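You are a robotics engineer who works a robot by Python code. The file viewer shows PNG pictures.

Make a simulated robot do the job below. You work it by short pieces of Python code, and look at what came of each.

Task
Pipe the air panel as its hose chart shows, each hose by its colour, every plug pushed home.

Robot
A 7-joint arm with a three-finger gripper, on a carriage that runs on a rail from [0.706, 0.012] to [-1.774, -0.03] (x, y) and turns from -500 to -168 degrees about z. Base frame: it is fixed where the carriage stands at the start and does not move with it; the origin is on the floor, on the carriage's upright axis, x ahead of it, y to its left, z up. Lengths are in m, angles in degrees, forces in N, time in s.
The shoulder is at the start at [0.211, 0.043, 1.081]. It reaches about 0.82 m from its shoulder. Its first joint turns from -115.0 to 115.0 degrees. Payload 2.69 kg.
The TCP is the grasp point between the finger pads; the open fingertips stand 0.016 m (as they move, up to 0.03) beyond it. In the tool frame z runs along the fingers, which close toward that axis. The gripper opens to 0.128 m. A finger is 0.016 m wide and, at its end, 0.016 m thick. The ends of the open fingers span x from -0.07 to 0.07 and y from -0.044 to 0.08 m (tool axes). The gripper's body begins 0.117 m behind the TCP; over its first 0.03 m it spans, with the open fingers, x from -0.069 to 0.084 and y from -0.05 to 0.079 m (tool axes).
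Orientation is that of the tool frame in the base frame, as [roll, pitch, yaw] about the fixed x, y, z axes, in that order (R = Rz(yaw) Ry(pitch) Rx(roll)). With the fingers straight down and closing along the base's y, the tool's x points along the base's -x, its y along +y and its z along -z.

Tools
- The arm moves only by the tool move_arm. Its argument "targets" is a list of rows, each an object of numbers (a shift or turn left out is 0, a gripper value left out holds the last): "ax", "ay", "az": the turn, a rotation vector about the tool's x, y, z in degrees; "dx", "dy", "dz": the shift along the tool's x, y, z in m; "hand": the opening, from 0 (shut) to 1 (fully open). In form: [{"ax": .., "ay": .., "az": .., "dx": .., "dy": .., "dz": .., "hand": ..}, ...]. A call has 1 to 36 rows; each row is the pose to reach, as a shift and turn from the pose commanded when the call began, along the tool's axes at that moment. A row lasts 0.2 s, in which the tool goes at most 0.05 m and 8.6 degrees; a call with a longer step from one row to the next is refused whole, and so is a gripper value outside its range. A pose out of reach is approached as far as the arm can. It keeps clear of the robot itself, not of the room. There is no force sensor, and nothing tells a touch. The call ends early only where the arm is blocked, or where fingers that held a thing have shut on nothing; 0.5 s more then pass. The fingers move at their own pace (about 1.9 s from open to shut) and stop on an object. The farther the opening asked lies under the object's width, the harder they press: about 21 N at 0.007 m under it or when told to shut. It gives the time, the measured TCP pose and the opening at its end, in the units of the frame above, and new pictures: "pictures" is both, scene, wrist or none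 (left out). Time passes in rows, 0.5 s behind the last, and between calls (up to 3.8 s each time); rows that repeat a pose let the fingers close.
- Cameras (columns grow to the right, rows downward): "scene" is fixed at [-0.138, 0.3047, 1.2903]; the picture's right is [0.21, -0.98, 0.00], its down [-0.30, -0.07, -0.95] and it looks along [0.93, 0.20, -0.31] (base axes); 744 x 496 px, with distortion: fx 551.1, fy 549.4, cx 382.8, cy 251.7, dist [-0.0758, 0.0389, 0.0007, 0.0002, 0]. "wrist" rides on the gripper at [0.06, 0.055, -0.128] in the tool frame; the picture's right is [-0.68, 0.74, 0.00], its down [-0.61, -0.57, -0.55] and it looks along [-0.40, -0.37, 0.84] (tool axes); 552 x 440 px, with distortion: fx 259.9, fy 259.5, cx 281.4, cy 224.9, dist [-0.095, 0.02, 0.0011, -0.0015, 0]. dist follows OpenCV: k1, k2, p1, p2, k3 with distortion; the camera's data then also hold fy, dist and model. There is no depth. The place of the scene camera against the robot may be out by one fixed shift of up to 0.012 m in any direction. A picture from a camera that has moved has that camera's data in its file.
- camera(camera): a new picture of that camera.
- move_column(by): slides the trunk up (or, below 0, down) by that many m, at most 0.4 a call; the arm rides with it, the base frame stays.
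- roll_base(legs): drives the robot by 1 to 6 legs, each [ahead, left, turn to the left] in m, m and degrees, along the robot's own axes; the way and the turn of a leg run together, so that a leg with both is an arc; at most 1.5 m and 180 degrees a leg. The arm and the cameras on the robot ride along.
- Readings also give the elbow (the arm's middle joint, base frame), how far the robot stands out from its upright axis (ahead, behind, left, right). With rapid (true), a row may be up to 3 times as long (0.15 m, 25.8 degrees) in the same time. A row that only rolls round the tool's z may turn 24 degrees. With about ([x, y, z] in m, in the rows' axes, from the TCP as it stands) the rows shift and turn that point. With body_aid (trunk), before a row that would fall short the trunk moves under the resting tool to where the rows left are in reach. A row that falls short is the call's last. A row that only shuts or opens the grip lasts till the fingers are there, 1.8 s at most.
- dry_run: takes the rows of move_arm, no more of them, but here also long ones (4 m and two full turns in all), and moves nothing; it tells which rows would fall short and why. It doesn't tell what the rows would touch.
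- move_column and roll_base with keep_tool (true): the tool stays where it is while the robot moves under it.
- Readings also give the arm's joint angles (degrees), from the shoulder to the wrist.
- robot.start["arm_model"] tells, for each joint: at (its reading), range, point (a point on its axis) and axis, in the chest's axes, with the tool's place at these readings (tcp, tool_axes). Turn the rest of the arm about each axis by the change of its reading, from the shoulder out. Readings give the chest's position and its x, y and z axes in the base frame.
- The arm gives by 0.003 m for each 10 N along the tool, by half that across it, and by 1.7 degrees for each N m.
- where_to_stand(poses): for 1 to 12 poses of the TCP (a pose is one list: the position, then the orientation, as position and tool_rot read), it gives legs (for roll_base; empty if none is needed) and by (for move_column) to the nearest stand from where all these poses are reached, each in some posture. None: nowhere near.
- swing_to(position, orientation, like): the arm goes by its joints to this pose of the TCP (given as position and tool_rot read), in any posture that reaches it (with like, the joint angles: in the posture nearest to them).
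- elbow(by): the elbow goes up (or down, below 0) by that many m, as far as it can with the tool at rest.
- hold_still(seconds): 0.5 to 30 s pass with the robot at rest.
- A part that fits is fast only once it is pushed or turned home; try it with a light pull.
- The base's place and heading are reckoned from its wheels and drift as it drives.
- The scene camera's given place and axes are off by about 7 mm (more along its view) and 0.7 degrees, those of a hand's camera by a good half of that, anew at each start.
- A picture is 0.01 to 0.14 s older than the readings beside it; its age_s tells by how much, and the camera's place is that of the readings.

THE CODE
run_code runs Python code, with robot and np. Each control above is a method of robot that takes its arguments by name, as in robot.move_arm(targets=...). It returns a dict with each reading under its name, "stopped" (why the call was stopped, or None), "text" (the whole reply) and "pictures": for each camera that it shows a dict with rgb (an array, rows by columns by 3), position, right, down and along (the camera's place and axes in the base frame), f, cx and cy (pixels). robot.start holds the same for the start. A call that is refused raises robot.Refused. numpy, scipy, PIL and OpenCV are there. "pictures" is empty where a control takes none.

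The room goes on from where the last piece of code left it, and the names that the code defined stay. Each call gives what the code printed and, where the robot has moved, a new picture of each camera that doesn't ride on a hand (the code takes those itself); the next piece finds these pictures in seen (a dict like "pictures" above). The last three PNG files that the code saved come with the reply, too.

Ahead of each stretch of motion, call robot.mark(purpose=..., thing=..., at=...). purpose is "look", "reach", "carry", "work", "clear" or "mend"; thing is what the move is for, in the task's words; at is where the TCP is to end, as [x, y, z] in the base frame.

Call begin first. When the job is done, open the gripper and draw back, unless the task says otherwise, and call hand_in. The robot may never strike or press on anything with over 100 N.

Request:
begin()

```text
The code runs in /workdir/runs/start0.
time_s: 0.0
position: [0.472, 0.145, 1.233]
tool_rot: [179.9, 0.0, -179.9]
finger_gap: 0.1279
joint angles: [-15.8, -5.5, 10.6, 52.6, -69.6, 158.9, -48.3]
elbow: [0.2942, 0.0763, 1.376]
trunk travel left (down, up): [-0.718, 0.272]
robot x, y, heading: [-0.0013, -0.0006, -0.1]
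stands out: [0.918, 1.986, 0.264, 0.219]
chest position: [-0.0005, -0.0003, 1.1]
chest axes: [[1.0, 0.0, 0.0], [0.0, 1.0, 0.0], [0.0, 0.0, 1.0]]
at 0 s; pictures: scene
```

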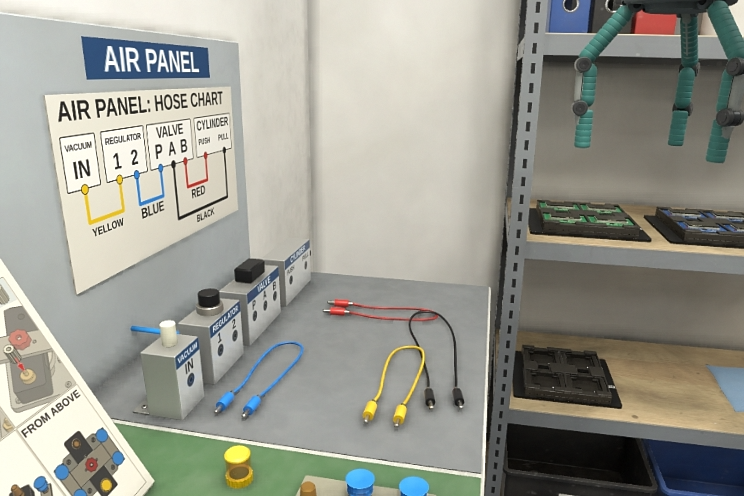

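```python
import numpy as np, cv2, json
from PIL import Image
s=robot.start
for k,v in s.items():
    if k!='pictures': print(k, v)
p=s['pictures']['scene']
print({k:v for k,v in p.items() if k!='rgb'})
im=Image.fromarray(p['rgb'])
im.crop((30,70,270,300)).resize((1200,1150),Image.LANCZOS).save('a.png')
im.crop((110,220,500,450)).resize((1560,920),Image.LANCZOS).save('b.png')
r=robot.camera(camera='wrist')
w=r['pictures']['wrist']
print({k:v for k,v in w.items() if k!='rgb'})
Image.fromarray(w['rgb']).resize((1104,880),Image.LANCZOS).save('c.png')
```

```text
stopped None
text time_s: 0.0
position: [0.472, 0.145, 1.233]
tool_rot: [179.9, 0.0, -179.9]
finger_gap: 0.1279
joint angles: [-15.8, -5.5, 10.6, 52.6, -69.6, 158.9, -48.3]
elbow: [0.2942, 0.0763, 1.376]
trunk travel left (down, up): [-0.718, 0.272]
robot x, y, heading: [-0.0013, -0.0006, -0.1]
stands out: [0.918, 1.986, 0.264, 0.219]
chest position: [-0.0005, -0.0003, 1.1]
chest axes: [[1.0, 0.0, 0.0], [0.0, 1.0, 0.0], [0.0, 0.0, 1.0]]
time_s 0.0
position [0.472, 0.145, 1.233]
tool_rot [179.9, 0.0, -179.9]
finger_gap 0.1279
joint angles [-15.8, -5.5, 10.6, 52.6, -69.6, 158.9, -48.3]
elbow [0.2942, 0.0763, 1.376]
trunk travel left (down, up) [-0.718, 0.272]
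robot x, y, heading [-0.0013, -0.0006, -0.1]
stands out [0.918, 1.986, 0.264, 0.219]
chest position [-0.0005, -0.0003, 1.1]
chest axes [[1.0, 0.0, 0.0], [0.0, 1.0, 0.0], [0.0, 0.0, 1.0]]
arm_model {'at': [-15.76, -5.55, 10.6, 52.62, -69.57, 158.95, -48.26], 'range': [[-112.0, 112.0], [-135.0, 135.0], [-18.0, 155.0], [2.0, 147.0], [-164.0, 164.0], [-164.0, 164.0], [-172.0, 172.0]], 'point': [[0.06, 0.0, -0.1], [0.2111, 0.0426, -0.02], [0.2111, 0.0426, 0.0], [0.2925, 0.0744, 0.2759], [0.3398, 0.0928, 0.3408], [0.4716, 0.1442, 0.4122], [0.4716, 0.1443, 0.3422]], 'axis': [[0.0, 0.0, -1.0], [0.0, 0.0, -1.0], [-0.3633, 0.9317, 0.0], [-0.3633, 0.9317, 0.0], [0.8317, 0.3244, 0.4506], [0.6468, 0.5767, -0.4991], [0.0007, 0.0011, -1.0]], 'slides': [False, False, False, False, False, False, False], 'tcp': [0.4718, 0.1445, 0.1322], 'tool_axes': [[-1.0, 0.0006, -0.0007], [0.0006, 1.0, 0.0011], [0.0007, 0.0011, -1.0]]}
{'position': array([-0.138 ,  0.3047,  1.2903]), 'right': array([ 0.2114, -0.9774,  0.    ]), 'down': array([-0.3038, -0.0657, -0.9505]), 'along': array([ 0.929 ,  0.2009, -0.3108]), 'f': 551.1, 'cx': 382.8, 'cy': 251.7, 'fy': 549.4, 'dist': array([-0.0758,  0.0389,  0.0007,  0.0002,  0.    ]), 'model': 'radial', 'age_s': 0.021}
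{'position': array([0.4114, 0.1998, 1.3609]), 'right': array([6.767e-01, 7.363e-01, 5.000e-04]), 'down': array([ 0.6154, -0.566 ,  0.5487]), 'along': array([ 0.4042, -0.371 , -0.836 ]), 'f': 259.9, 'cx': 281.4, 'cy': 224.9, 'fy': 259.5, 'dist': array([-0.095 ,  0.02  ,  0.0011, -0.0015,  0.    ]), 'model': 'radial', 'age_s': 0.03}
at 0 s; pictures: a.png, b.png, c.png
```

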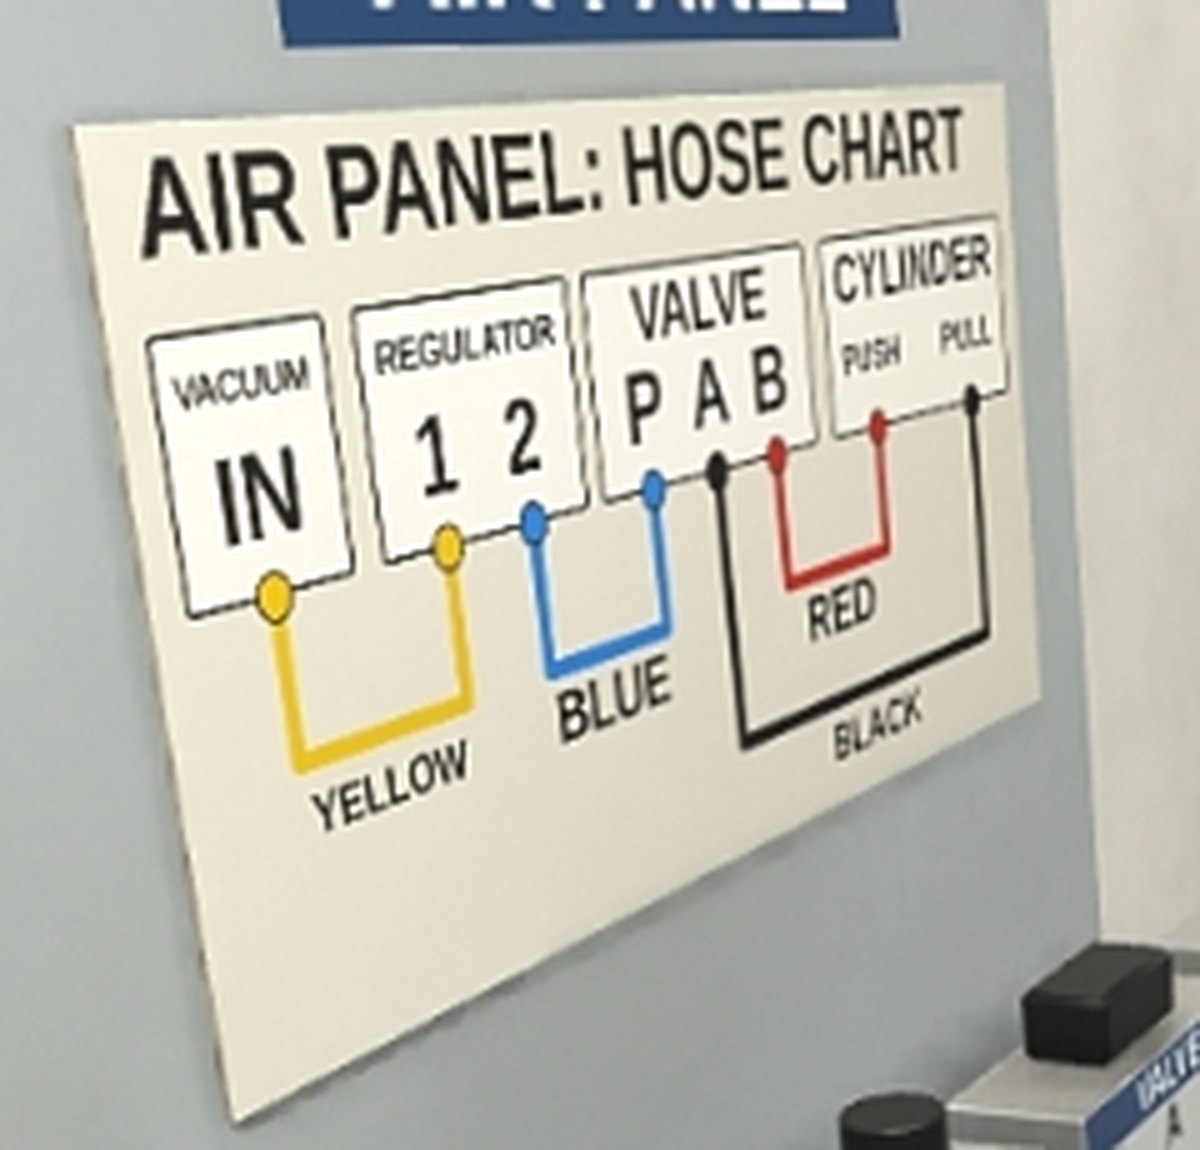

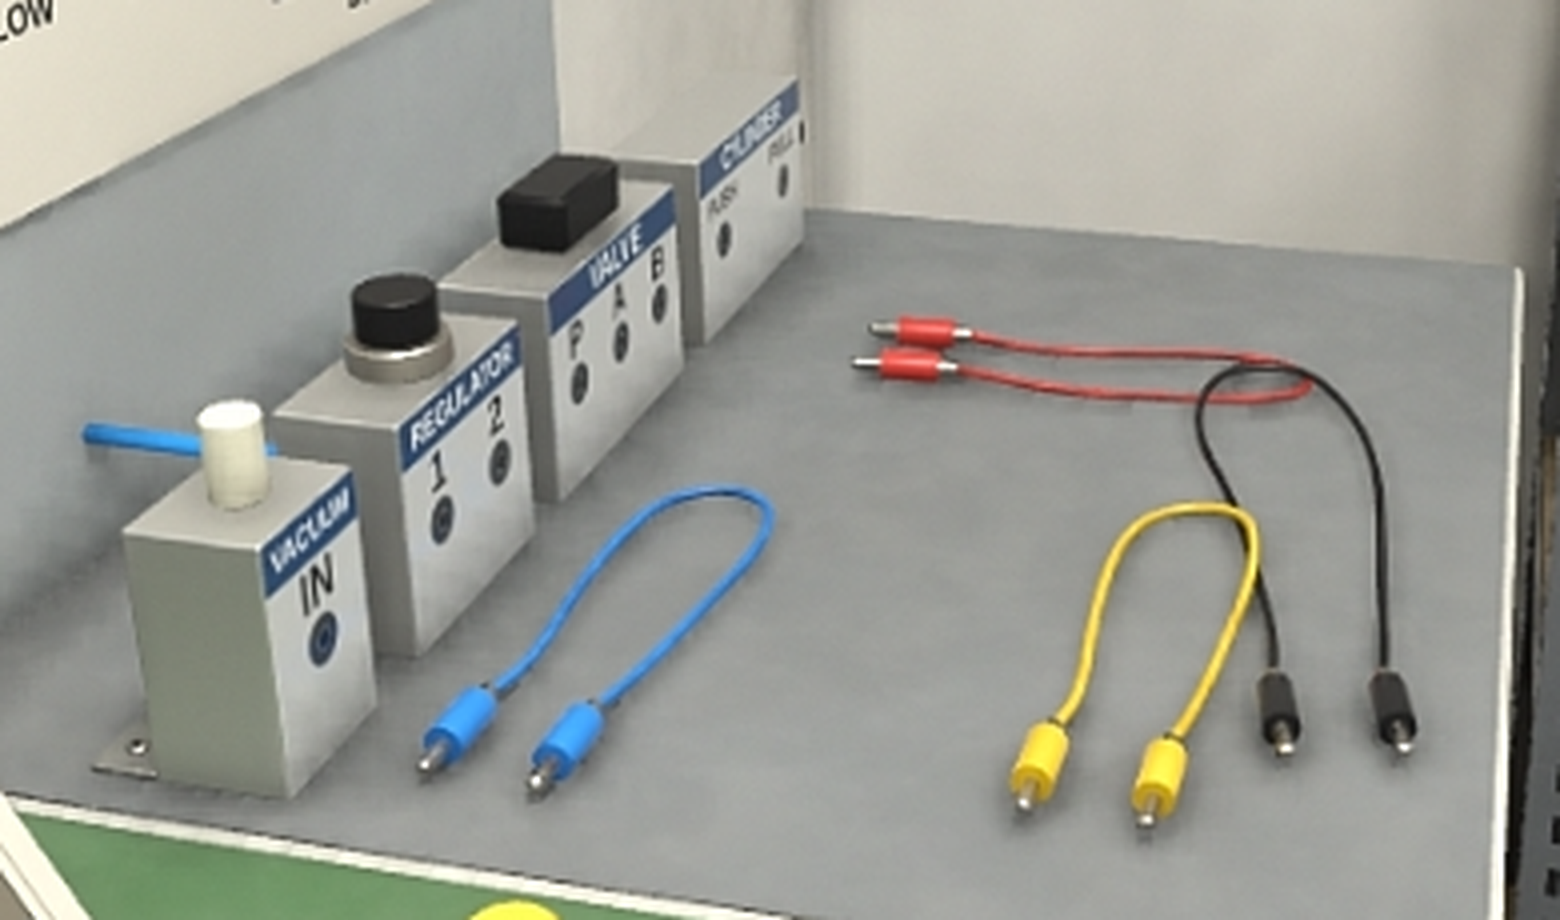

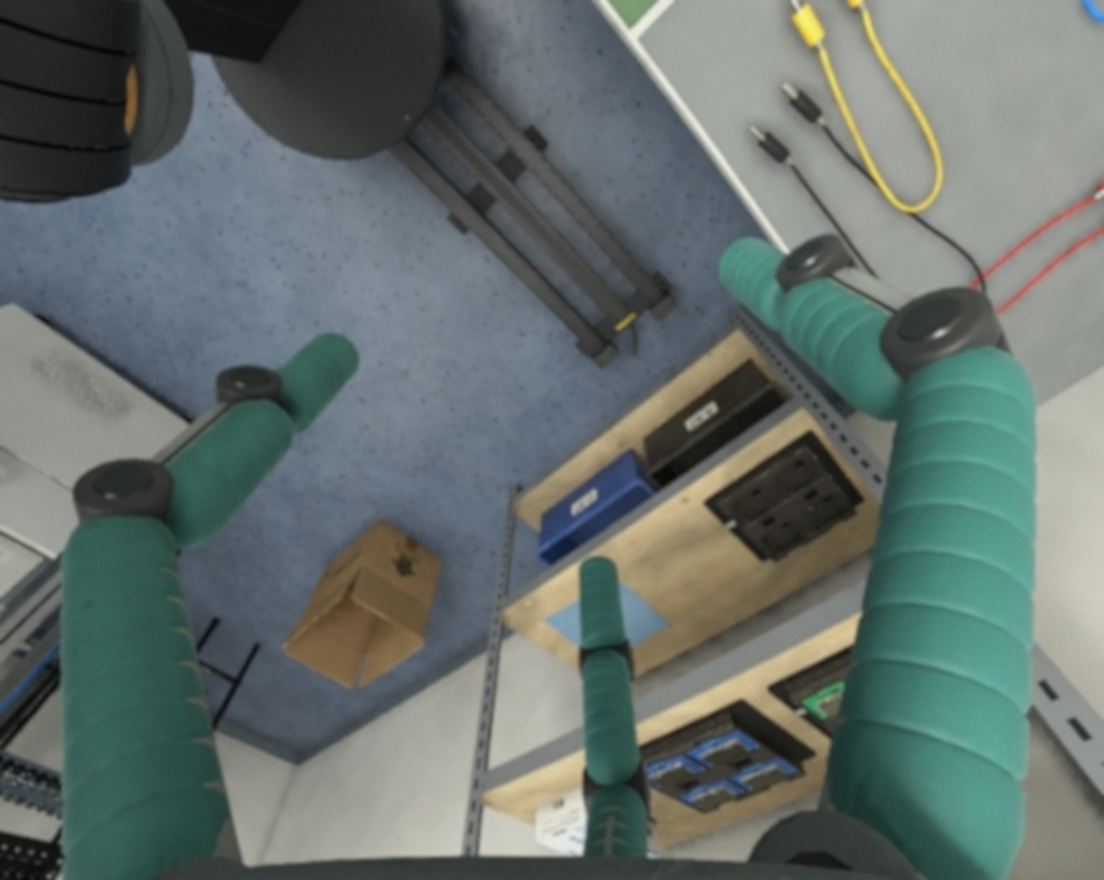

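```python
from scipy.spatial.transform import Rotation as Rot
from scipy.optimize import least_squares
np.set_printoptions(precision=4,suppress=True,linewidth=150)
def K(p): return np.array([[p['f'],0,p['cx']],[0,p['fy'],p['cy']],[0,0,1.]])
def Rc(p):
    M=np.array([p['right'],p['down'],p['along']],float).T
    u,_,vt=np.linalg.svd(M); return u@vt
def ray(p,uv):
    n=cv2.undistortPointsIter(np.array([[uv]],float),K(p),np.array(p['dist'],float),None,None,(3,100,1e-10))[0,0]
    d=Rc(p)@np.array([n[0],n[1],1.]); return np.array(p['position'],float),d/np.linalg.norm(d)
def proj(p,X):
    X=np.atleast_2d(np.array(X,float)); Xc=(X-p['position'])@Rc(p)
    return cv2.projectPoints(Xc,np.zeros(3),np.zeros(3),K(p),np.array(p['dist'],float))[0][:,0,:]
def onz(p,uv,z):
    o,d=ray(p,uv); return o+d*(z-o[2])/d[2]
def onplane(p,uv,P,n):
    o,d=ray(p,uv); return o+d*np.dot(np.array(P)-o,n)/np.dot(d,n)
def tri(obs):
    A=np.zeros((3,3));b=np.zeros(3)
    for p,uv in obs:
        o,d=ray(p,uv);M=np.eye(3)-np.outer(d,d);A+=M;b+=M@o
    X=np.linalg.solve(A,b)
    return X,[ (proj(p,X)[0]-np.array(uv)).round(1) for p,uv in obs]
from PIL import ImageDraw
def crop(p,box,sc,name,step=10,pts=None,grid=True):
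    rgb=p['rgb'] if isinstance(p,dict) else p
    x0,y0,x1,y1=box
    im=Image.fromarray(rgb).crop(box).resize(((x1-x0)*sc,(y1-y0)*sc),Image.BICUBIC)
    d=ImageDraw.Draw(im,'RGBA')
    if grid:
        for x in range((x0//step+1)*step,x1,step):
            X=(x-x0+.5)*sc; d.line([X,0,X,im.size[1]],fill=(255,0,255,45)); d.text((X+2,2),str(x),fill=(255,0,0,255))
        for y in range((y0//step+1)*step,y1,step):
            Y=(y-y0+.5)*sc; d.line([0,Y,im.size[0],Y],fill=(255,0,255,45)); d.text((2,Y+2),str(y),fill=(255,0,0,255))
    if pts is not None:
        for u,v in pts:
            X=(u-x0+.5)*sc;Y=(v-y0+.5)*sc; d.ellipse([X-2,Y-2,X+2,Y+2],fill=(255,0,255,255))
    im.save(name); return im
S0=p;W0=w
# average several scene pictures to lower the grain
ims=[robot.camera(camera='scene')['pictures']['scene']['rgb'].astype(float) for i in range(4)]
print([np.abs(ims[0]-i).mean() for i in ims])
S0=dict(p); S0['rgb']=np.mean(ims,0).round().astype(np.uint8)
crop(S0,(350,370,490,440),10,'a.png')
crop(W0,(360,0,450,100),10,'b.png')
crop(S0,(130,230,330,430),6,'c.png')
```

```text
[np.float64(0.0), np.float64(0.8282090053763441), np.float64(0.8259282142444213), np.float64(0.827546898485374)]
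at 0 s; pictures: a.png, b.png, c.png
```

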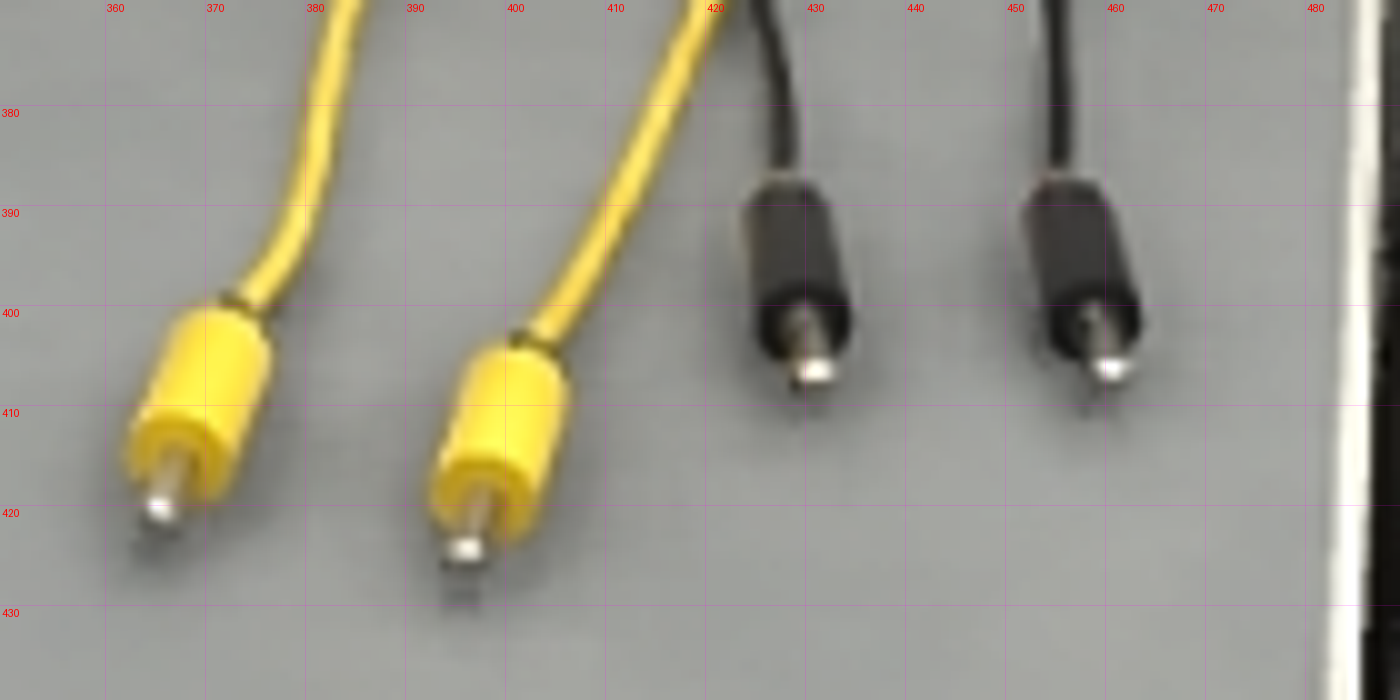

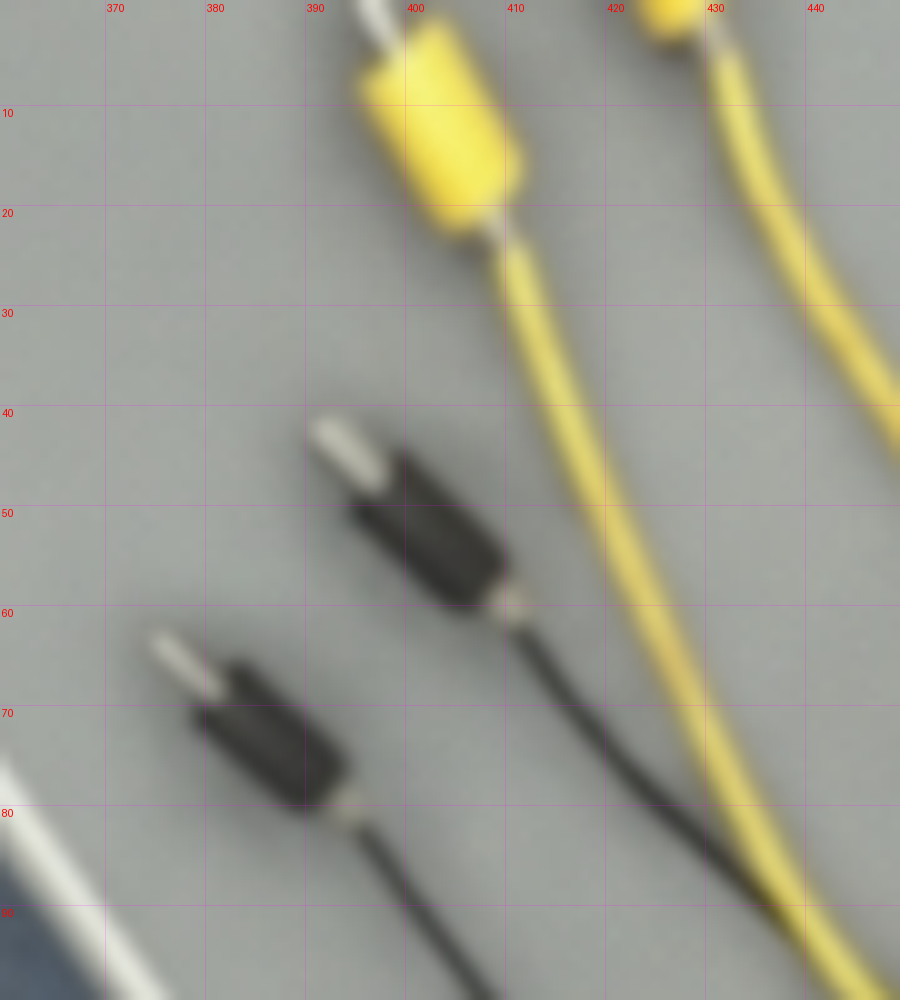

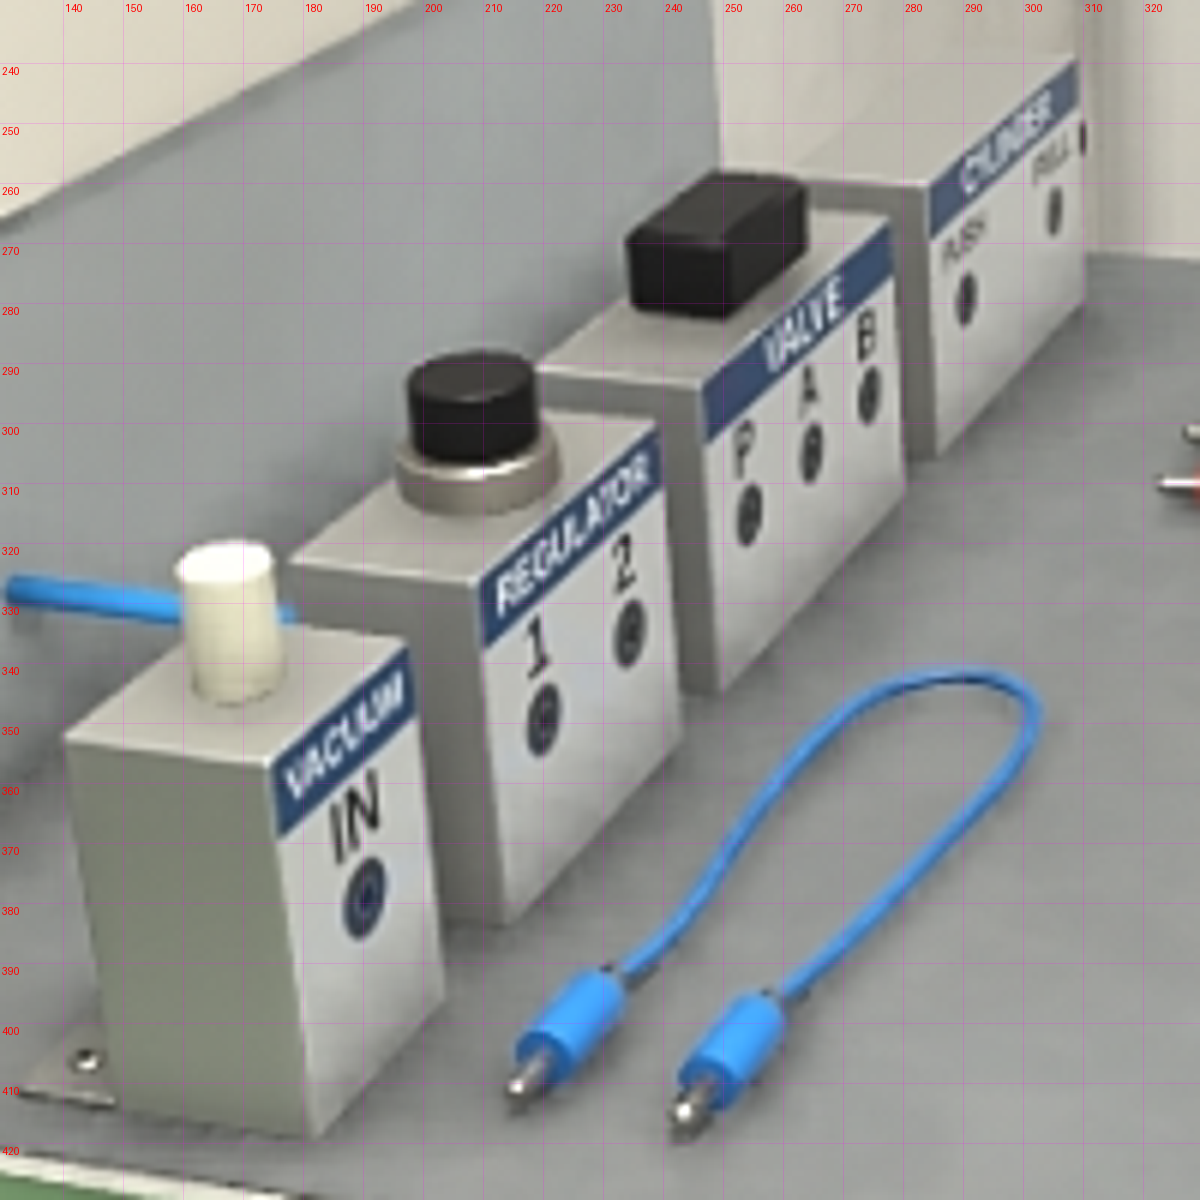

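```python
for a,b in [((430.7,406.8),(391.3,41.7)),((460.5,406.5),(375,63.2)),((429,396.5),(402.3,52.5)),((457.5,396.3),(386.3,73.2)),((399.3,413.8),(403.5,12))]:
    print(tri([(S0,a),(W0,b)]))
crop(S0,(315,290,465,370),10,'a.png')
```

```text
(array([0.514 , 0.3696, 0.8472]), [array([6. , 2.9]), array([ 5.1, -3.3])])
(array([0.5233, 0.3293, 0.8477]), [array([6. , 2.5]), array([ 4.8, -3. ])])
(array([0.5408, 0.3759, 0.846 ]), [array([5.5, 2.7]), array([ 4.9, -3. ])])
(array([0.5504, 0.3361, 0.8461]), [array([5.6, 2.4]), array([ 4.6, -2.7])])
(array([0.4909, 0.4094, 0.845 ]), [array([6.1, 3.3]), array([ 5.6, -3.9])])
at 0 s; pictures: a.png
```

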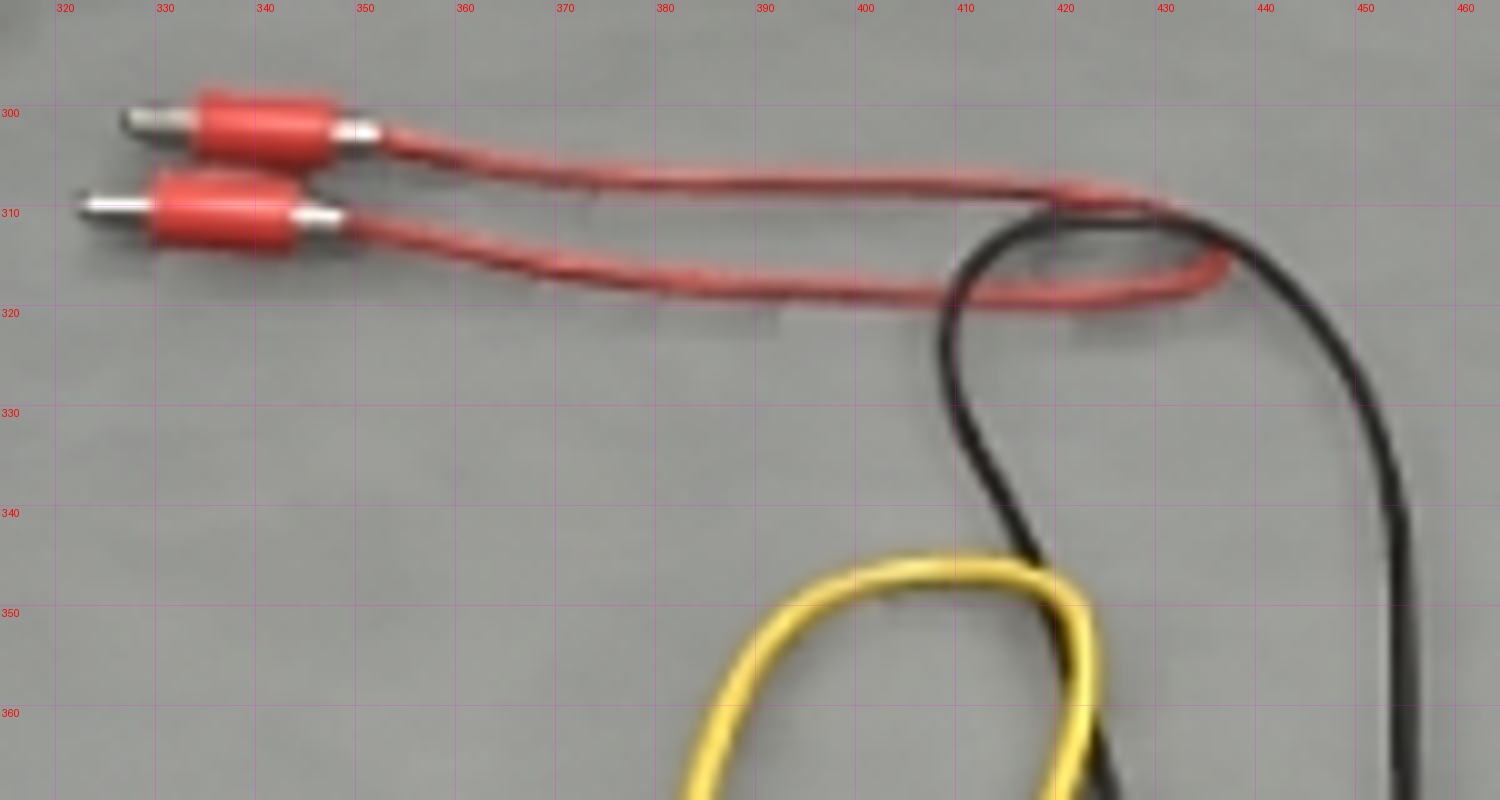

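```python
zt=0.839
def topview(p,z,x0,x1,y0,y1,res,name):
    xs=np.arange(x0,x1,res);ys=np.arange(y1,y0,-res)
    X,Y=np.meshgrid(xs,ys);P=np.stack([X.ravel(),Y.ravel(),np.full(X.size,z)],1)
    Xc=(P-p['position'])@Rc(p); x=Xc[:,0]/Xc[:,2];y=Xc[:,1]/Xc[:,2]
    k1,k2,p1,p2,k3=p['dist'];r2=x*x+y*y;f=1+k1*r2+k2*r2*r2
    u=(x*f+2*p1*x*y+p2*(r2+2*x*x))*p['f']+p['cx'];v=(y*f+p1*(r2+2*y*y)+2*p2*x*y)*p['fy']+p['cy']
    u[Xc[:,2]<0]=-10
    out=cv2.remap(p['rgb'],u.reshape(X.shape).astype(np.float32),v.reshape(X.shape).astype(np.float32),cv2.INTER_CUBIC)
    im=Image.fromarray(out);d=ImageDraw.Draw(im,'RGBA')
    st=0.05 if x1-x0>0.3 else 0.01
    for x in np.arange(np.ceil(x0/st)*st,x1,st):
        d.line([(x-x0)/res,0,(x-x0)/res,len(ys)],fill=(255,0,255,50));d.text(((x-x0)/res+2,2),'%.2f'%x,fill=(255,0,0,255))
    for y in np.arange(np.ceil(y0/st)*st,y1,st):
        d.line([0,(y1-y)/res,len(xs),(y1-y)/res],fill=(255,0,255,50));d.text((2,(y1-y)/res+2),'%.2f'%y,fill=(255,0,0,255))
    im.save(name)
topview(S0,zt+0.004,0.25,1.3,0.15,0.95,0.0008,'a.png')
base=[(182,419),(203.5,396),(214,383.5),(243,352),(249.5,344.5),(280.5,311),(285.5,306),(310.5,279.5)]
B=np.array([onz(S0,b,zt) for b in base]);print(B)
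c=np.polyfit(B[:,0],B[:,1],1);print(c,np.degrees(np.arctan(c[0])))
n=np.array([-c[0],1,0]);n/=np.linalg.norm(n)
portuv={'IN':(190.2,379.2),'1':(220,349.3),'2':(234.4,335),'P':(254.3,315.3),'A':(264.8,304.8),'B':(274.3,295.3),'PUSH':(290.5,279.2),'PULL':(305.2,264.6)}
for k,uv in portuv.items(): print(k,onplane(S0,uv,B.mean(0),n))
for uv in [(174.3,357),(197.5,336),(208.5,326),(284,260),(308.8,239)]: print(onplane(S0,uv,B.mean(0),n))
print('edge',onz(S0,(489,287),zt),onz(S0,(483,476),zt),onz(S0,(312,272),zt))
print('shelf post',onz(S0,(502,360),zt))
for uv in [(322.4,310),(329.5,310.3),(344,310.8),(348.5,311),(336,306.6),(336,314.6)]: print(onz(S0,uv,zt+0.008))
```

```text
[[0.427  0.7095 0.839 ]
 [0.4857 0.7095 0.839 ]
 [0.5208 0.7113 0.839 ]
 [0.6235 0.7124 0.839 ]
 [0.6512 0.7134 0.839 ]
 [0.7966 0.7147 0.839 ]
 [0.8219 0.7142 0.839 ]
 [0.9757 0.7146 0.839 ]]
[0.0104 0.7055] 0.596750410161437
IN [0.4597 0.7103 0.8826]
1 [0.5489 0.7113 0.8832]
2 [0.5989 0.7118 0.8833]
P [0.6773 0.7126 0.8834]
A [0.7239 0.7131 0.8836]
B [0.7697 0.7136 0.8839]
PUSH [0.857  0.7145 0.8842]
PULL [0.9485 0.7154 0.8845]
[0.4304 0.71   0.9336]
[0.4913 0.7107 0.9346]
[0.5235 0.711  0.9351]
[0.8284 0.7142 0.9358]
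[0.9794 0.7157 0.9348]
edge [1.0148 0.3142 0.839 ] [0.402  0.3007 0.839 ] [1.0237 0.7276 0.839 ]
shelf post [0.689  0.2823 0.839 ]
[0.8023 0.629  0.847 ]
[0.8039 0.615  0.847 ]
[0.8077 0.5866 0.847 ]
[0.8087 0.5778 0.847 ]
[0.8238 0.6077 0.847 ]
[0.7873 0.5967 0.847 ]
at 0 s; pictures: a.png
```

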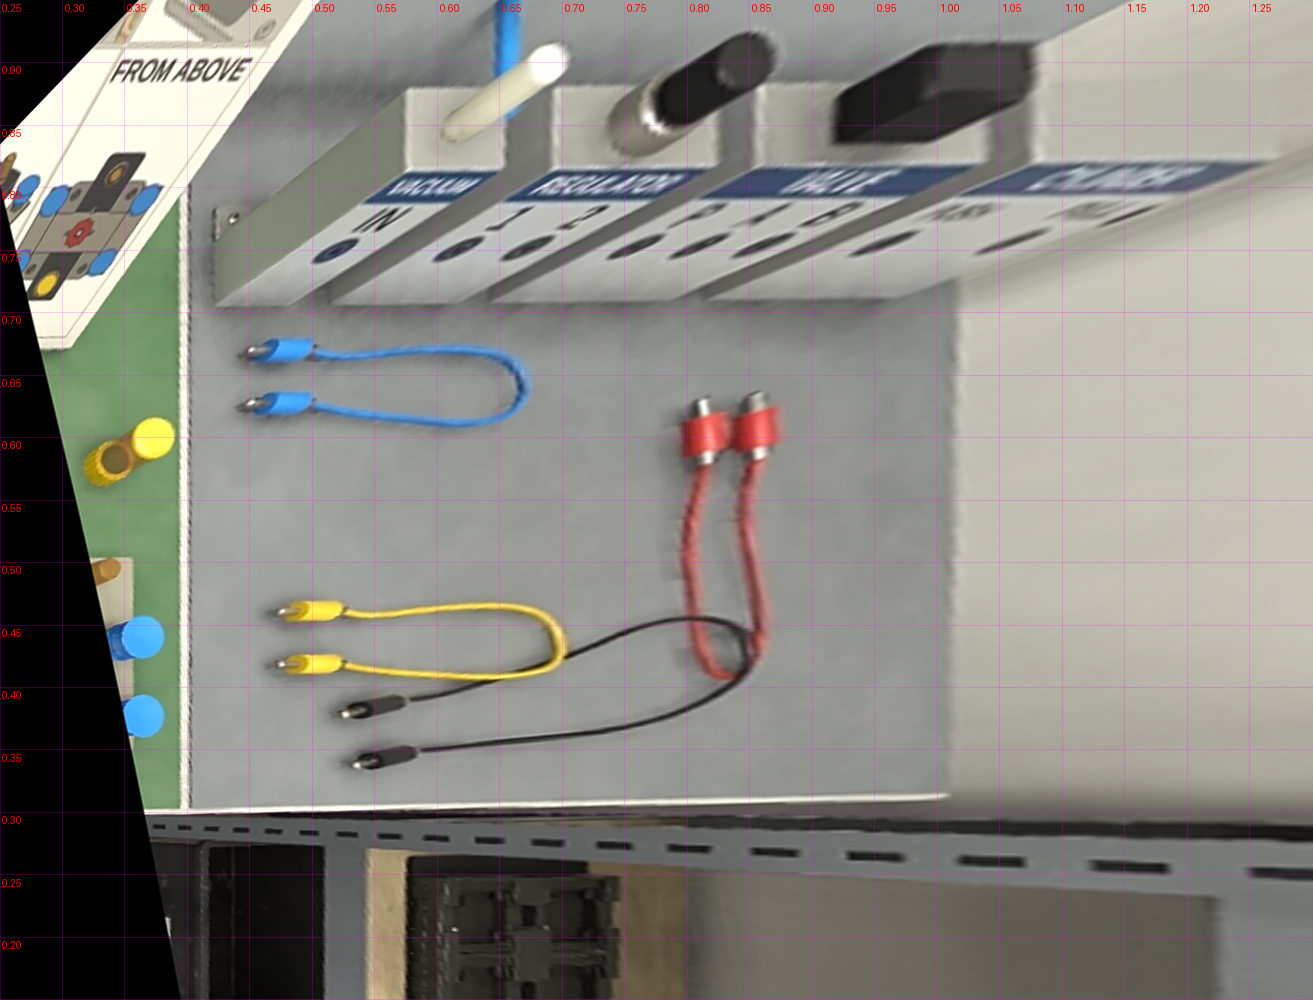

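```python
crop(S0,(560,0,744,180),7,'a.png')
crop(W0,(0,100,552,440),3,'b.png',step=20)
# finger features in the tool frame: rays of the wrist camera cut with each finger's radial plane
def Rt(r): return Rot.from_euler('xyz',r['tool_rot'],degrees=True).as_matrix()
R0=Rt(s);P0=np.array(s['position'])
def fing(p,uv,ang,R=R0,P=P0):
    a=np.radians(ang);e=np.array([np.cos(a),np.sin(a),0]);t=np.array([-np.sin(a),np.cos(a),0])
    X=R.T@(onplane(p,uv,P,R@t)-P); return round(X@e,4),round(X[2],4)
for uv in [(585,146),(580,107.5),(582,65),(627,12)]: print('scene +y',fing(S0,uv,90))
for uv in [(372,130),(407,130),(470,165)]: print('wrist +y',fing(W0,uv,90))
for uv in [(168,178),(124,195),(62,250)]: print('wrist -30',fing(W0,uv,-30))
```

```text
scene +y (np.float64(0.0743), np.float64(0.0146))
scene +y (np.float64(0.0833), np.float64(-0.0248))
scene +y (np.float64(0.0854), np.float64(-0.067))
scene +y (np.float64(0.0476), np.float64(-0.1175))
wrist +y (np.float64(0.0701), np.float64(0.0239))
wrist +y (np.float64(0.0802), np.float64(-0.004))
wrist +y (np.float64(0.081), np.float64(-0.052))
wrist -30 (np.float64(0.0719), np.float64(0.0154))
wrist -30 (np.float64(0.0837), np.float64(-0.0137))
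wrist -30 (np.float64(0.0846), np.float64(-0.0583))
at 0 s; pictures: a.png, b.png
```

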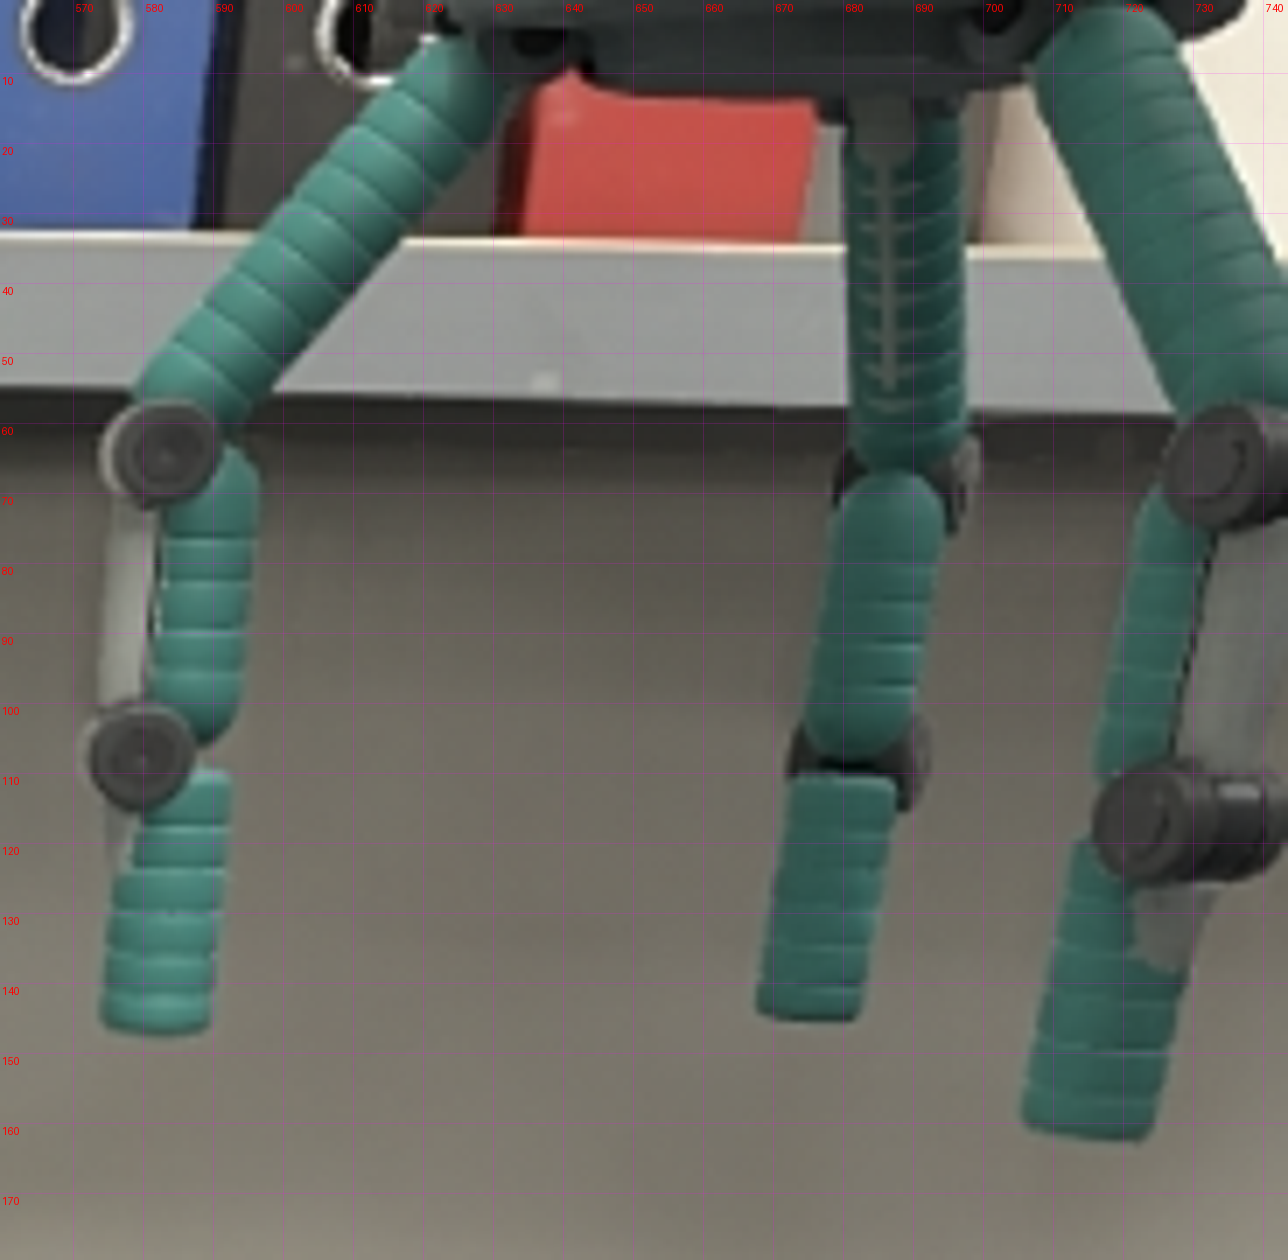

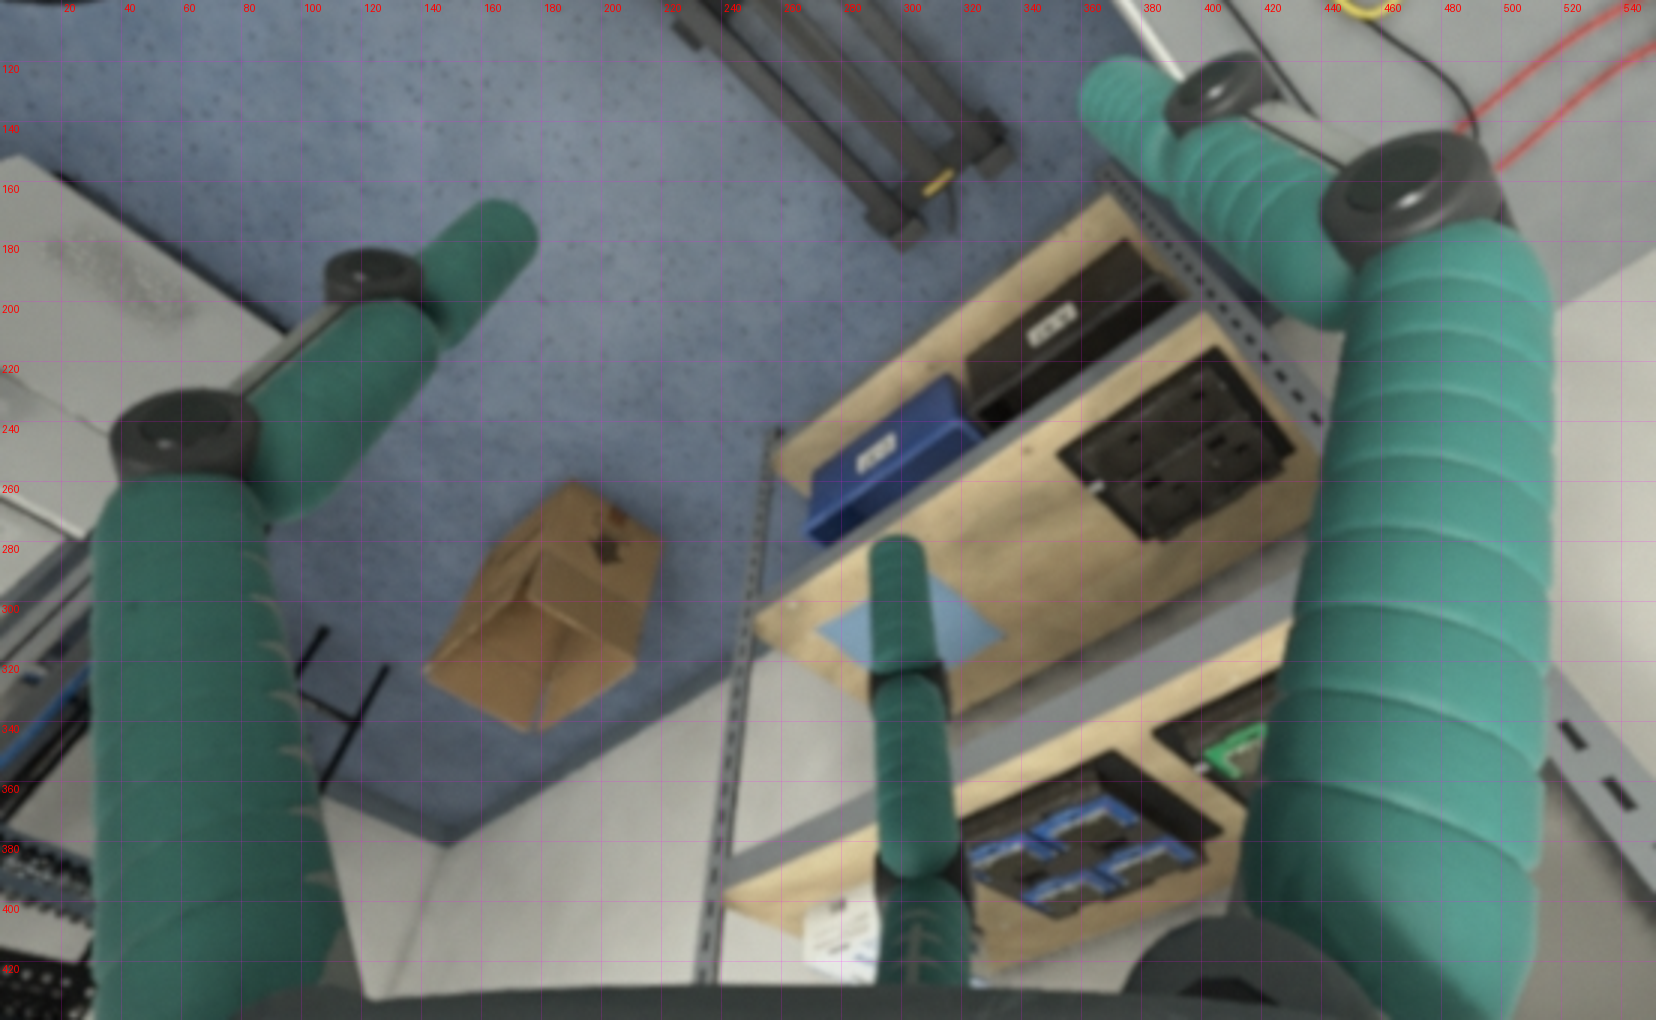

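```python
AM=s['arm_model']
def fk(q,base=(0,0,0),cz=1.1):
    R=np.eye(3);t=np.zeros(3);pts=[];axs=[]
    for i in range(7):
        P=np.array(AM['point'][i]);a=np.array(AM['axis'][i]);a=a/np.linalg.norm(a)
        pts.append(R@P+t);axs.append(R@a)
        Ri=Rot.from_rotvec(a*np.radians(q[i]-AM['at'][i])).as_matrix()
        t=R@(P-Ri@P)+t;R=R@Ri
    Rb=Rot.from_euler('z',base[2],degrees=True).as_matrix();tb=np.array([base[0],base[1],cz])
    return Rb@(R@np.array(AM['tcp'])+t)+tb, Rb@R@np.array(AM['tool_axes']).T,[Rb@p_+tb for p_ in pts],[Rb@a for a in axs]
LO=np.array(AM['range'])[:,0];HI=np.array(AM['range'])[:,1]
def ik(P,R,q0,base,cz):
    q=np.array(q0,float)
    for it in range(60):
        p_,R_,pts,axs=fk(q,base,cz)
        e=np.r_[P-p_,0.3*Rot.from_matrix(R@R_.T).as_rotvec()]
        if np.linalg.norm(e)<1e-4: break
        J=np.array([np.r_[np.cross(a,p_-c),0.3*a] for a,c in zip(axs,pts)]).T
        dq=J.T@np.linalg.solve(J@J.T+1e-4*np.eye(6),e)
        dq*=min(1,0.2/np.abs(dq).max())
        q=np.clip(q+np.degrees(dq),LO,HI)
    return q,np.linalg.norm(e)
def Rgrip(head,alpha,roll=0):
    # head: heading of the nipple (deg from +x); alpha: lean back from vertical; roll about the plug's axis
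    h=np.radians(head);a=np.radians(alpha);f=np.array([np.cos(h),np.sin(h),0]);up=np.array([0,0,1.])
    z=f*np.sin(a)-up*np.cos(a);y=f*np.cos(a)+up*np.sin(a)
    return Rot.from_rotvec(f*np.radians(roll)).as_matrix()@np.array([np.cross(y,z),y,z]).T
def eul(R): return Rot.from_matrix(R).as_euler('xyz',degrees=True)
pin=np.array([0,-0.009,0.029])
def pose(C,head,alpha=55,roll=0):
    R=Rgrip(head,alpha,roll);return np.array(C)-R@pin,R
seq=[('b1',(0.487,0.667,0.847),181),('2',(0.6,0.688,0.884),91),('b2',(0.487,0.625,0.847),181),('P',(0.677,0.688,0.884),91),('y1',(0.51,0.46,0.847),181),('IN',(0.46,0.688,0.884),91),('y2',(0.51,0.42,0.847),181),('1',(0.55,0.688,0.884),91),('r1',(0.807,0.59,0.847),98),('B',(0.77,0.688,0.884),91),('k1',(0.56,0.385,0.847),191),('A',(0.724,0.688,0.884),91),('k2',(0.57,0.345,0.847),191),('PULL',(0.95,0.688,0.884),91)]
def simulate(base,cz,alpha=55):
    q=np.array(s['joint angles']);P,R,_,_=fk(q,base,cz)
    for nm,C,h in seq:
        P1,R1=pose(C,h,alpha);rv=Rot.from_matrix(R1@R.T).as_rotvec();em=0
        for t in np.linspace(0,1,12)[1:]:
            q,e=ik(P+(P1-P)*t,Rot.from_rotvec(rv*t).as_matrix()@R,q,base,cz);em=max(em,e)
        P,R=P1,R1;pts=fk(q,base,cz)[2]
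        print(nm,q.round(0),round(em,4),'sh',pts[2].round(2),'el',pts[3].round(2))
for b,cz in [((0.62,0.011,90),1.1),((0.62,0.011,90),1.25)]:
    print(b,cz);simulate(b,cz)
ps=[[float(v) for v in np.r_[pose(C,h)[0],eul(pose(C,h)[1])]] for nm,C,h in seq if nm not in('b2','y2')]
print(robot.where_to_stand(poses=ps)['text'])
print('shelf corner',tri([(S0,(510,402)),(W0,(402,203))]))
```

```text
(0.62, 0.011, 90) 1.1
b1 [  5.   8.  66.  73.  32.  86. -73.] 0.0001 sh [0.63 0.23 1.1 ] el [0.7  0.5  1.19]
2 [ -34.   51.   39.  139.  145.   63. -106.] 0.0 sh [0.53 0.2  1.1 ] el [0.59 0.4  1.3 ]
b2 [  3.  12.  60.  89.  36.  80. -81.] 0.0001 sh [0.63 0.23 1.1 ] el [0.7  0.48 1.21]
P [ -24.   52.   39.  137.  132.   61. -105.] 0.0 sh [0.56 0.21 1.1 ] el [0.66 0.4  1.3 ]
y1 [   0.   30.   48.  132.   41.   65. -107.] 0.0 sh [0.62 0.23 1.1 ] el [0.74 0.43 1.26]
IN [ -69.   67.   43.  123.  164.   48. -103.] 0.027 sh [0.47 0.13 1.1 ] el [0.47 0.35 1.29]
y2 [ -26.   70.   49.  126.   24.   69. -105.] 0.0 sh [0.55 0.21 1.1 ] el [0.72 0.38 1.26]
1 [-62.  76.  42. 125. 149.  50. -99.] 0.0 sh [0.48 0.15 1.1 ] el [0.53 0.36 1.29]
r1 [-26.  92.  51. 119.  83.  62. -95.] 0.0 sh [0.55 0.21 1.1 ] el [0.77 0.31 1.25]
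B [-34.  80.  46. 115. 107.  50. -82.] 0.0 sh [0.53 0.2  1.1 ] el [0.7  0.36 1.28]
k1 [ -18.   66.   50.  121.    8.   74. -105.] 0.0001 sh [0.57 0.22 1.1 ] el [0.75 0.38 1.26]
A [-41.  82.  44. 118. 115.  50. -86.] 0.0001 sh [0.52 0.19 1.1 ] el [0.66 0.36 1.28]
k2 [ -19.   73.   49.  125.    3.   71. -107.] 0.0 sh [0.57 0.22 1.1 ] el [0.77 0.36 1.26]
PULL [-10.  70.  55.  89.  75.  53. -58.] 0.0 sh [0.59 0.23 1.1 ] el [0.81 0.36 1.24]
(0.62, 0.011, 90) 1.25
b1 [  8.   4.  94.  48.  34.  83. -74.] 0.0001 sh [0.64 0.23 1.25] el [0.7  0.5  1.19]
2 [ -31.   46.   73.  126.  141.   87. -121.] 0.0001 sh [0.54 0.21 1.25] el [0.62 0.48 1.3 ]
b2 [  6.   8.  87.  70.  41.  75. -86.] 0.0001 sh [0.64 0.23 1.25] el [0.71 0.51 1.23]
P [ -20.   47.   73.  125.  132.   84. -123.] 0.0 sh [0.57 0.22 1.25] el [0.7  0.47 1.3 ]
y1 [   3.   26.   80.  113.   54.   58. -121.] 0.0001 sh [0.63 0.23 1.25] el [0.77 0.48 1.27]
IN [ -46.   36.   72.  121.  164.   81. -111.] 0.0015 sh [0.51 0.18 1.25] el [0.46 0.46 1.3 ]
y2 [   3.   31.   81.  121.   58.   53. -129.] 0.0001 sh [0.63 0.23 1.25] el [0.79 0.47 1.26]
1 [ -35.   41.   73.  126.  148.   88. -118.] 0.0001 sh [0.53 0.2  1.25] el [0.56 0.48 1.3 ]
r1 [   4.   57.   81.  120.  101.   76. -133.] 0.0 sh [0.63 0.23 1.25] el [0.88 0.37 1.26]
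B [  -7.   47.   72.  118.  123.   75. -119.] 0.0 sh [0.6  0.23 1.25] el [0.78 0.45 1.3 ]
k1 [  12.   23.   80.  116.   40.   51. -120.] 0.0001 sh [0.65 0.22 1.25] el [0.82 0.46 1.26]
A [ -14.   48.   72.  122.  127.   79. -121.] 0.0001 sh [0.58 0.22 1.25] el [0.74 0.46 1.3 ]
k2 [  15.   28.   81.  122.   41.   44. -124.] 0.0001 sh [0.66 0.22 1.25] el [0.85 0.44 1.26]
PULL [ 15.  38.  75.  94. 103.  58. -94.] 0.0 sh [0.66 0.22 1.25] el [0.89 0.39 1.29]
legs: [[0.5311, 0.0089, 0.0], [0.0, 0.0, 60.0]]
by: 0.0
shelf corner (array([1.0472, 0.2357, 0.5288]), [array([4. , 1.2]), array([ 2.6, -1.1])])
at 0 s; pictures: scene
```

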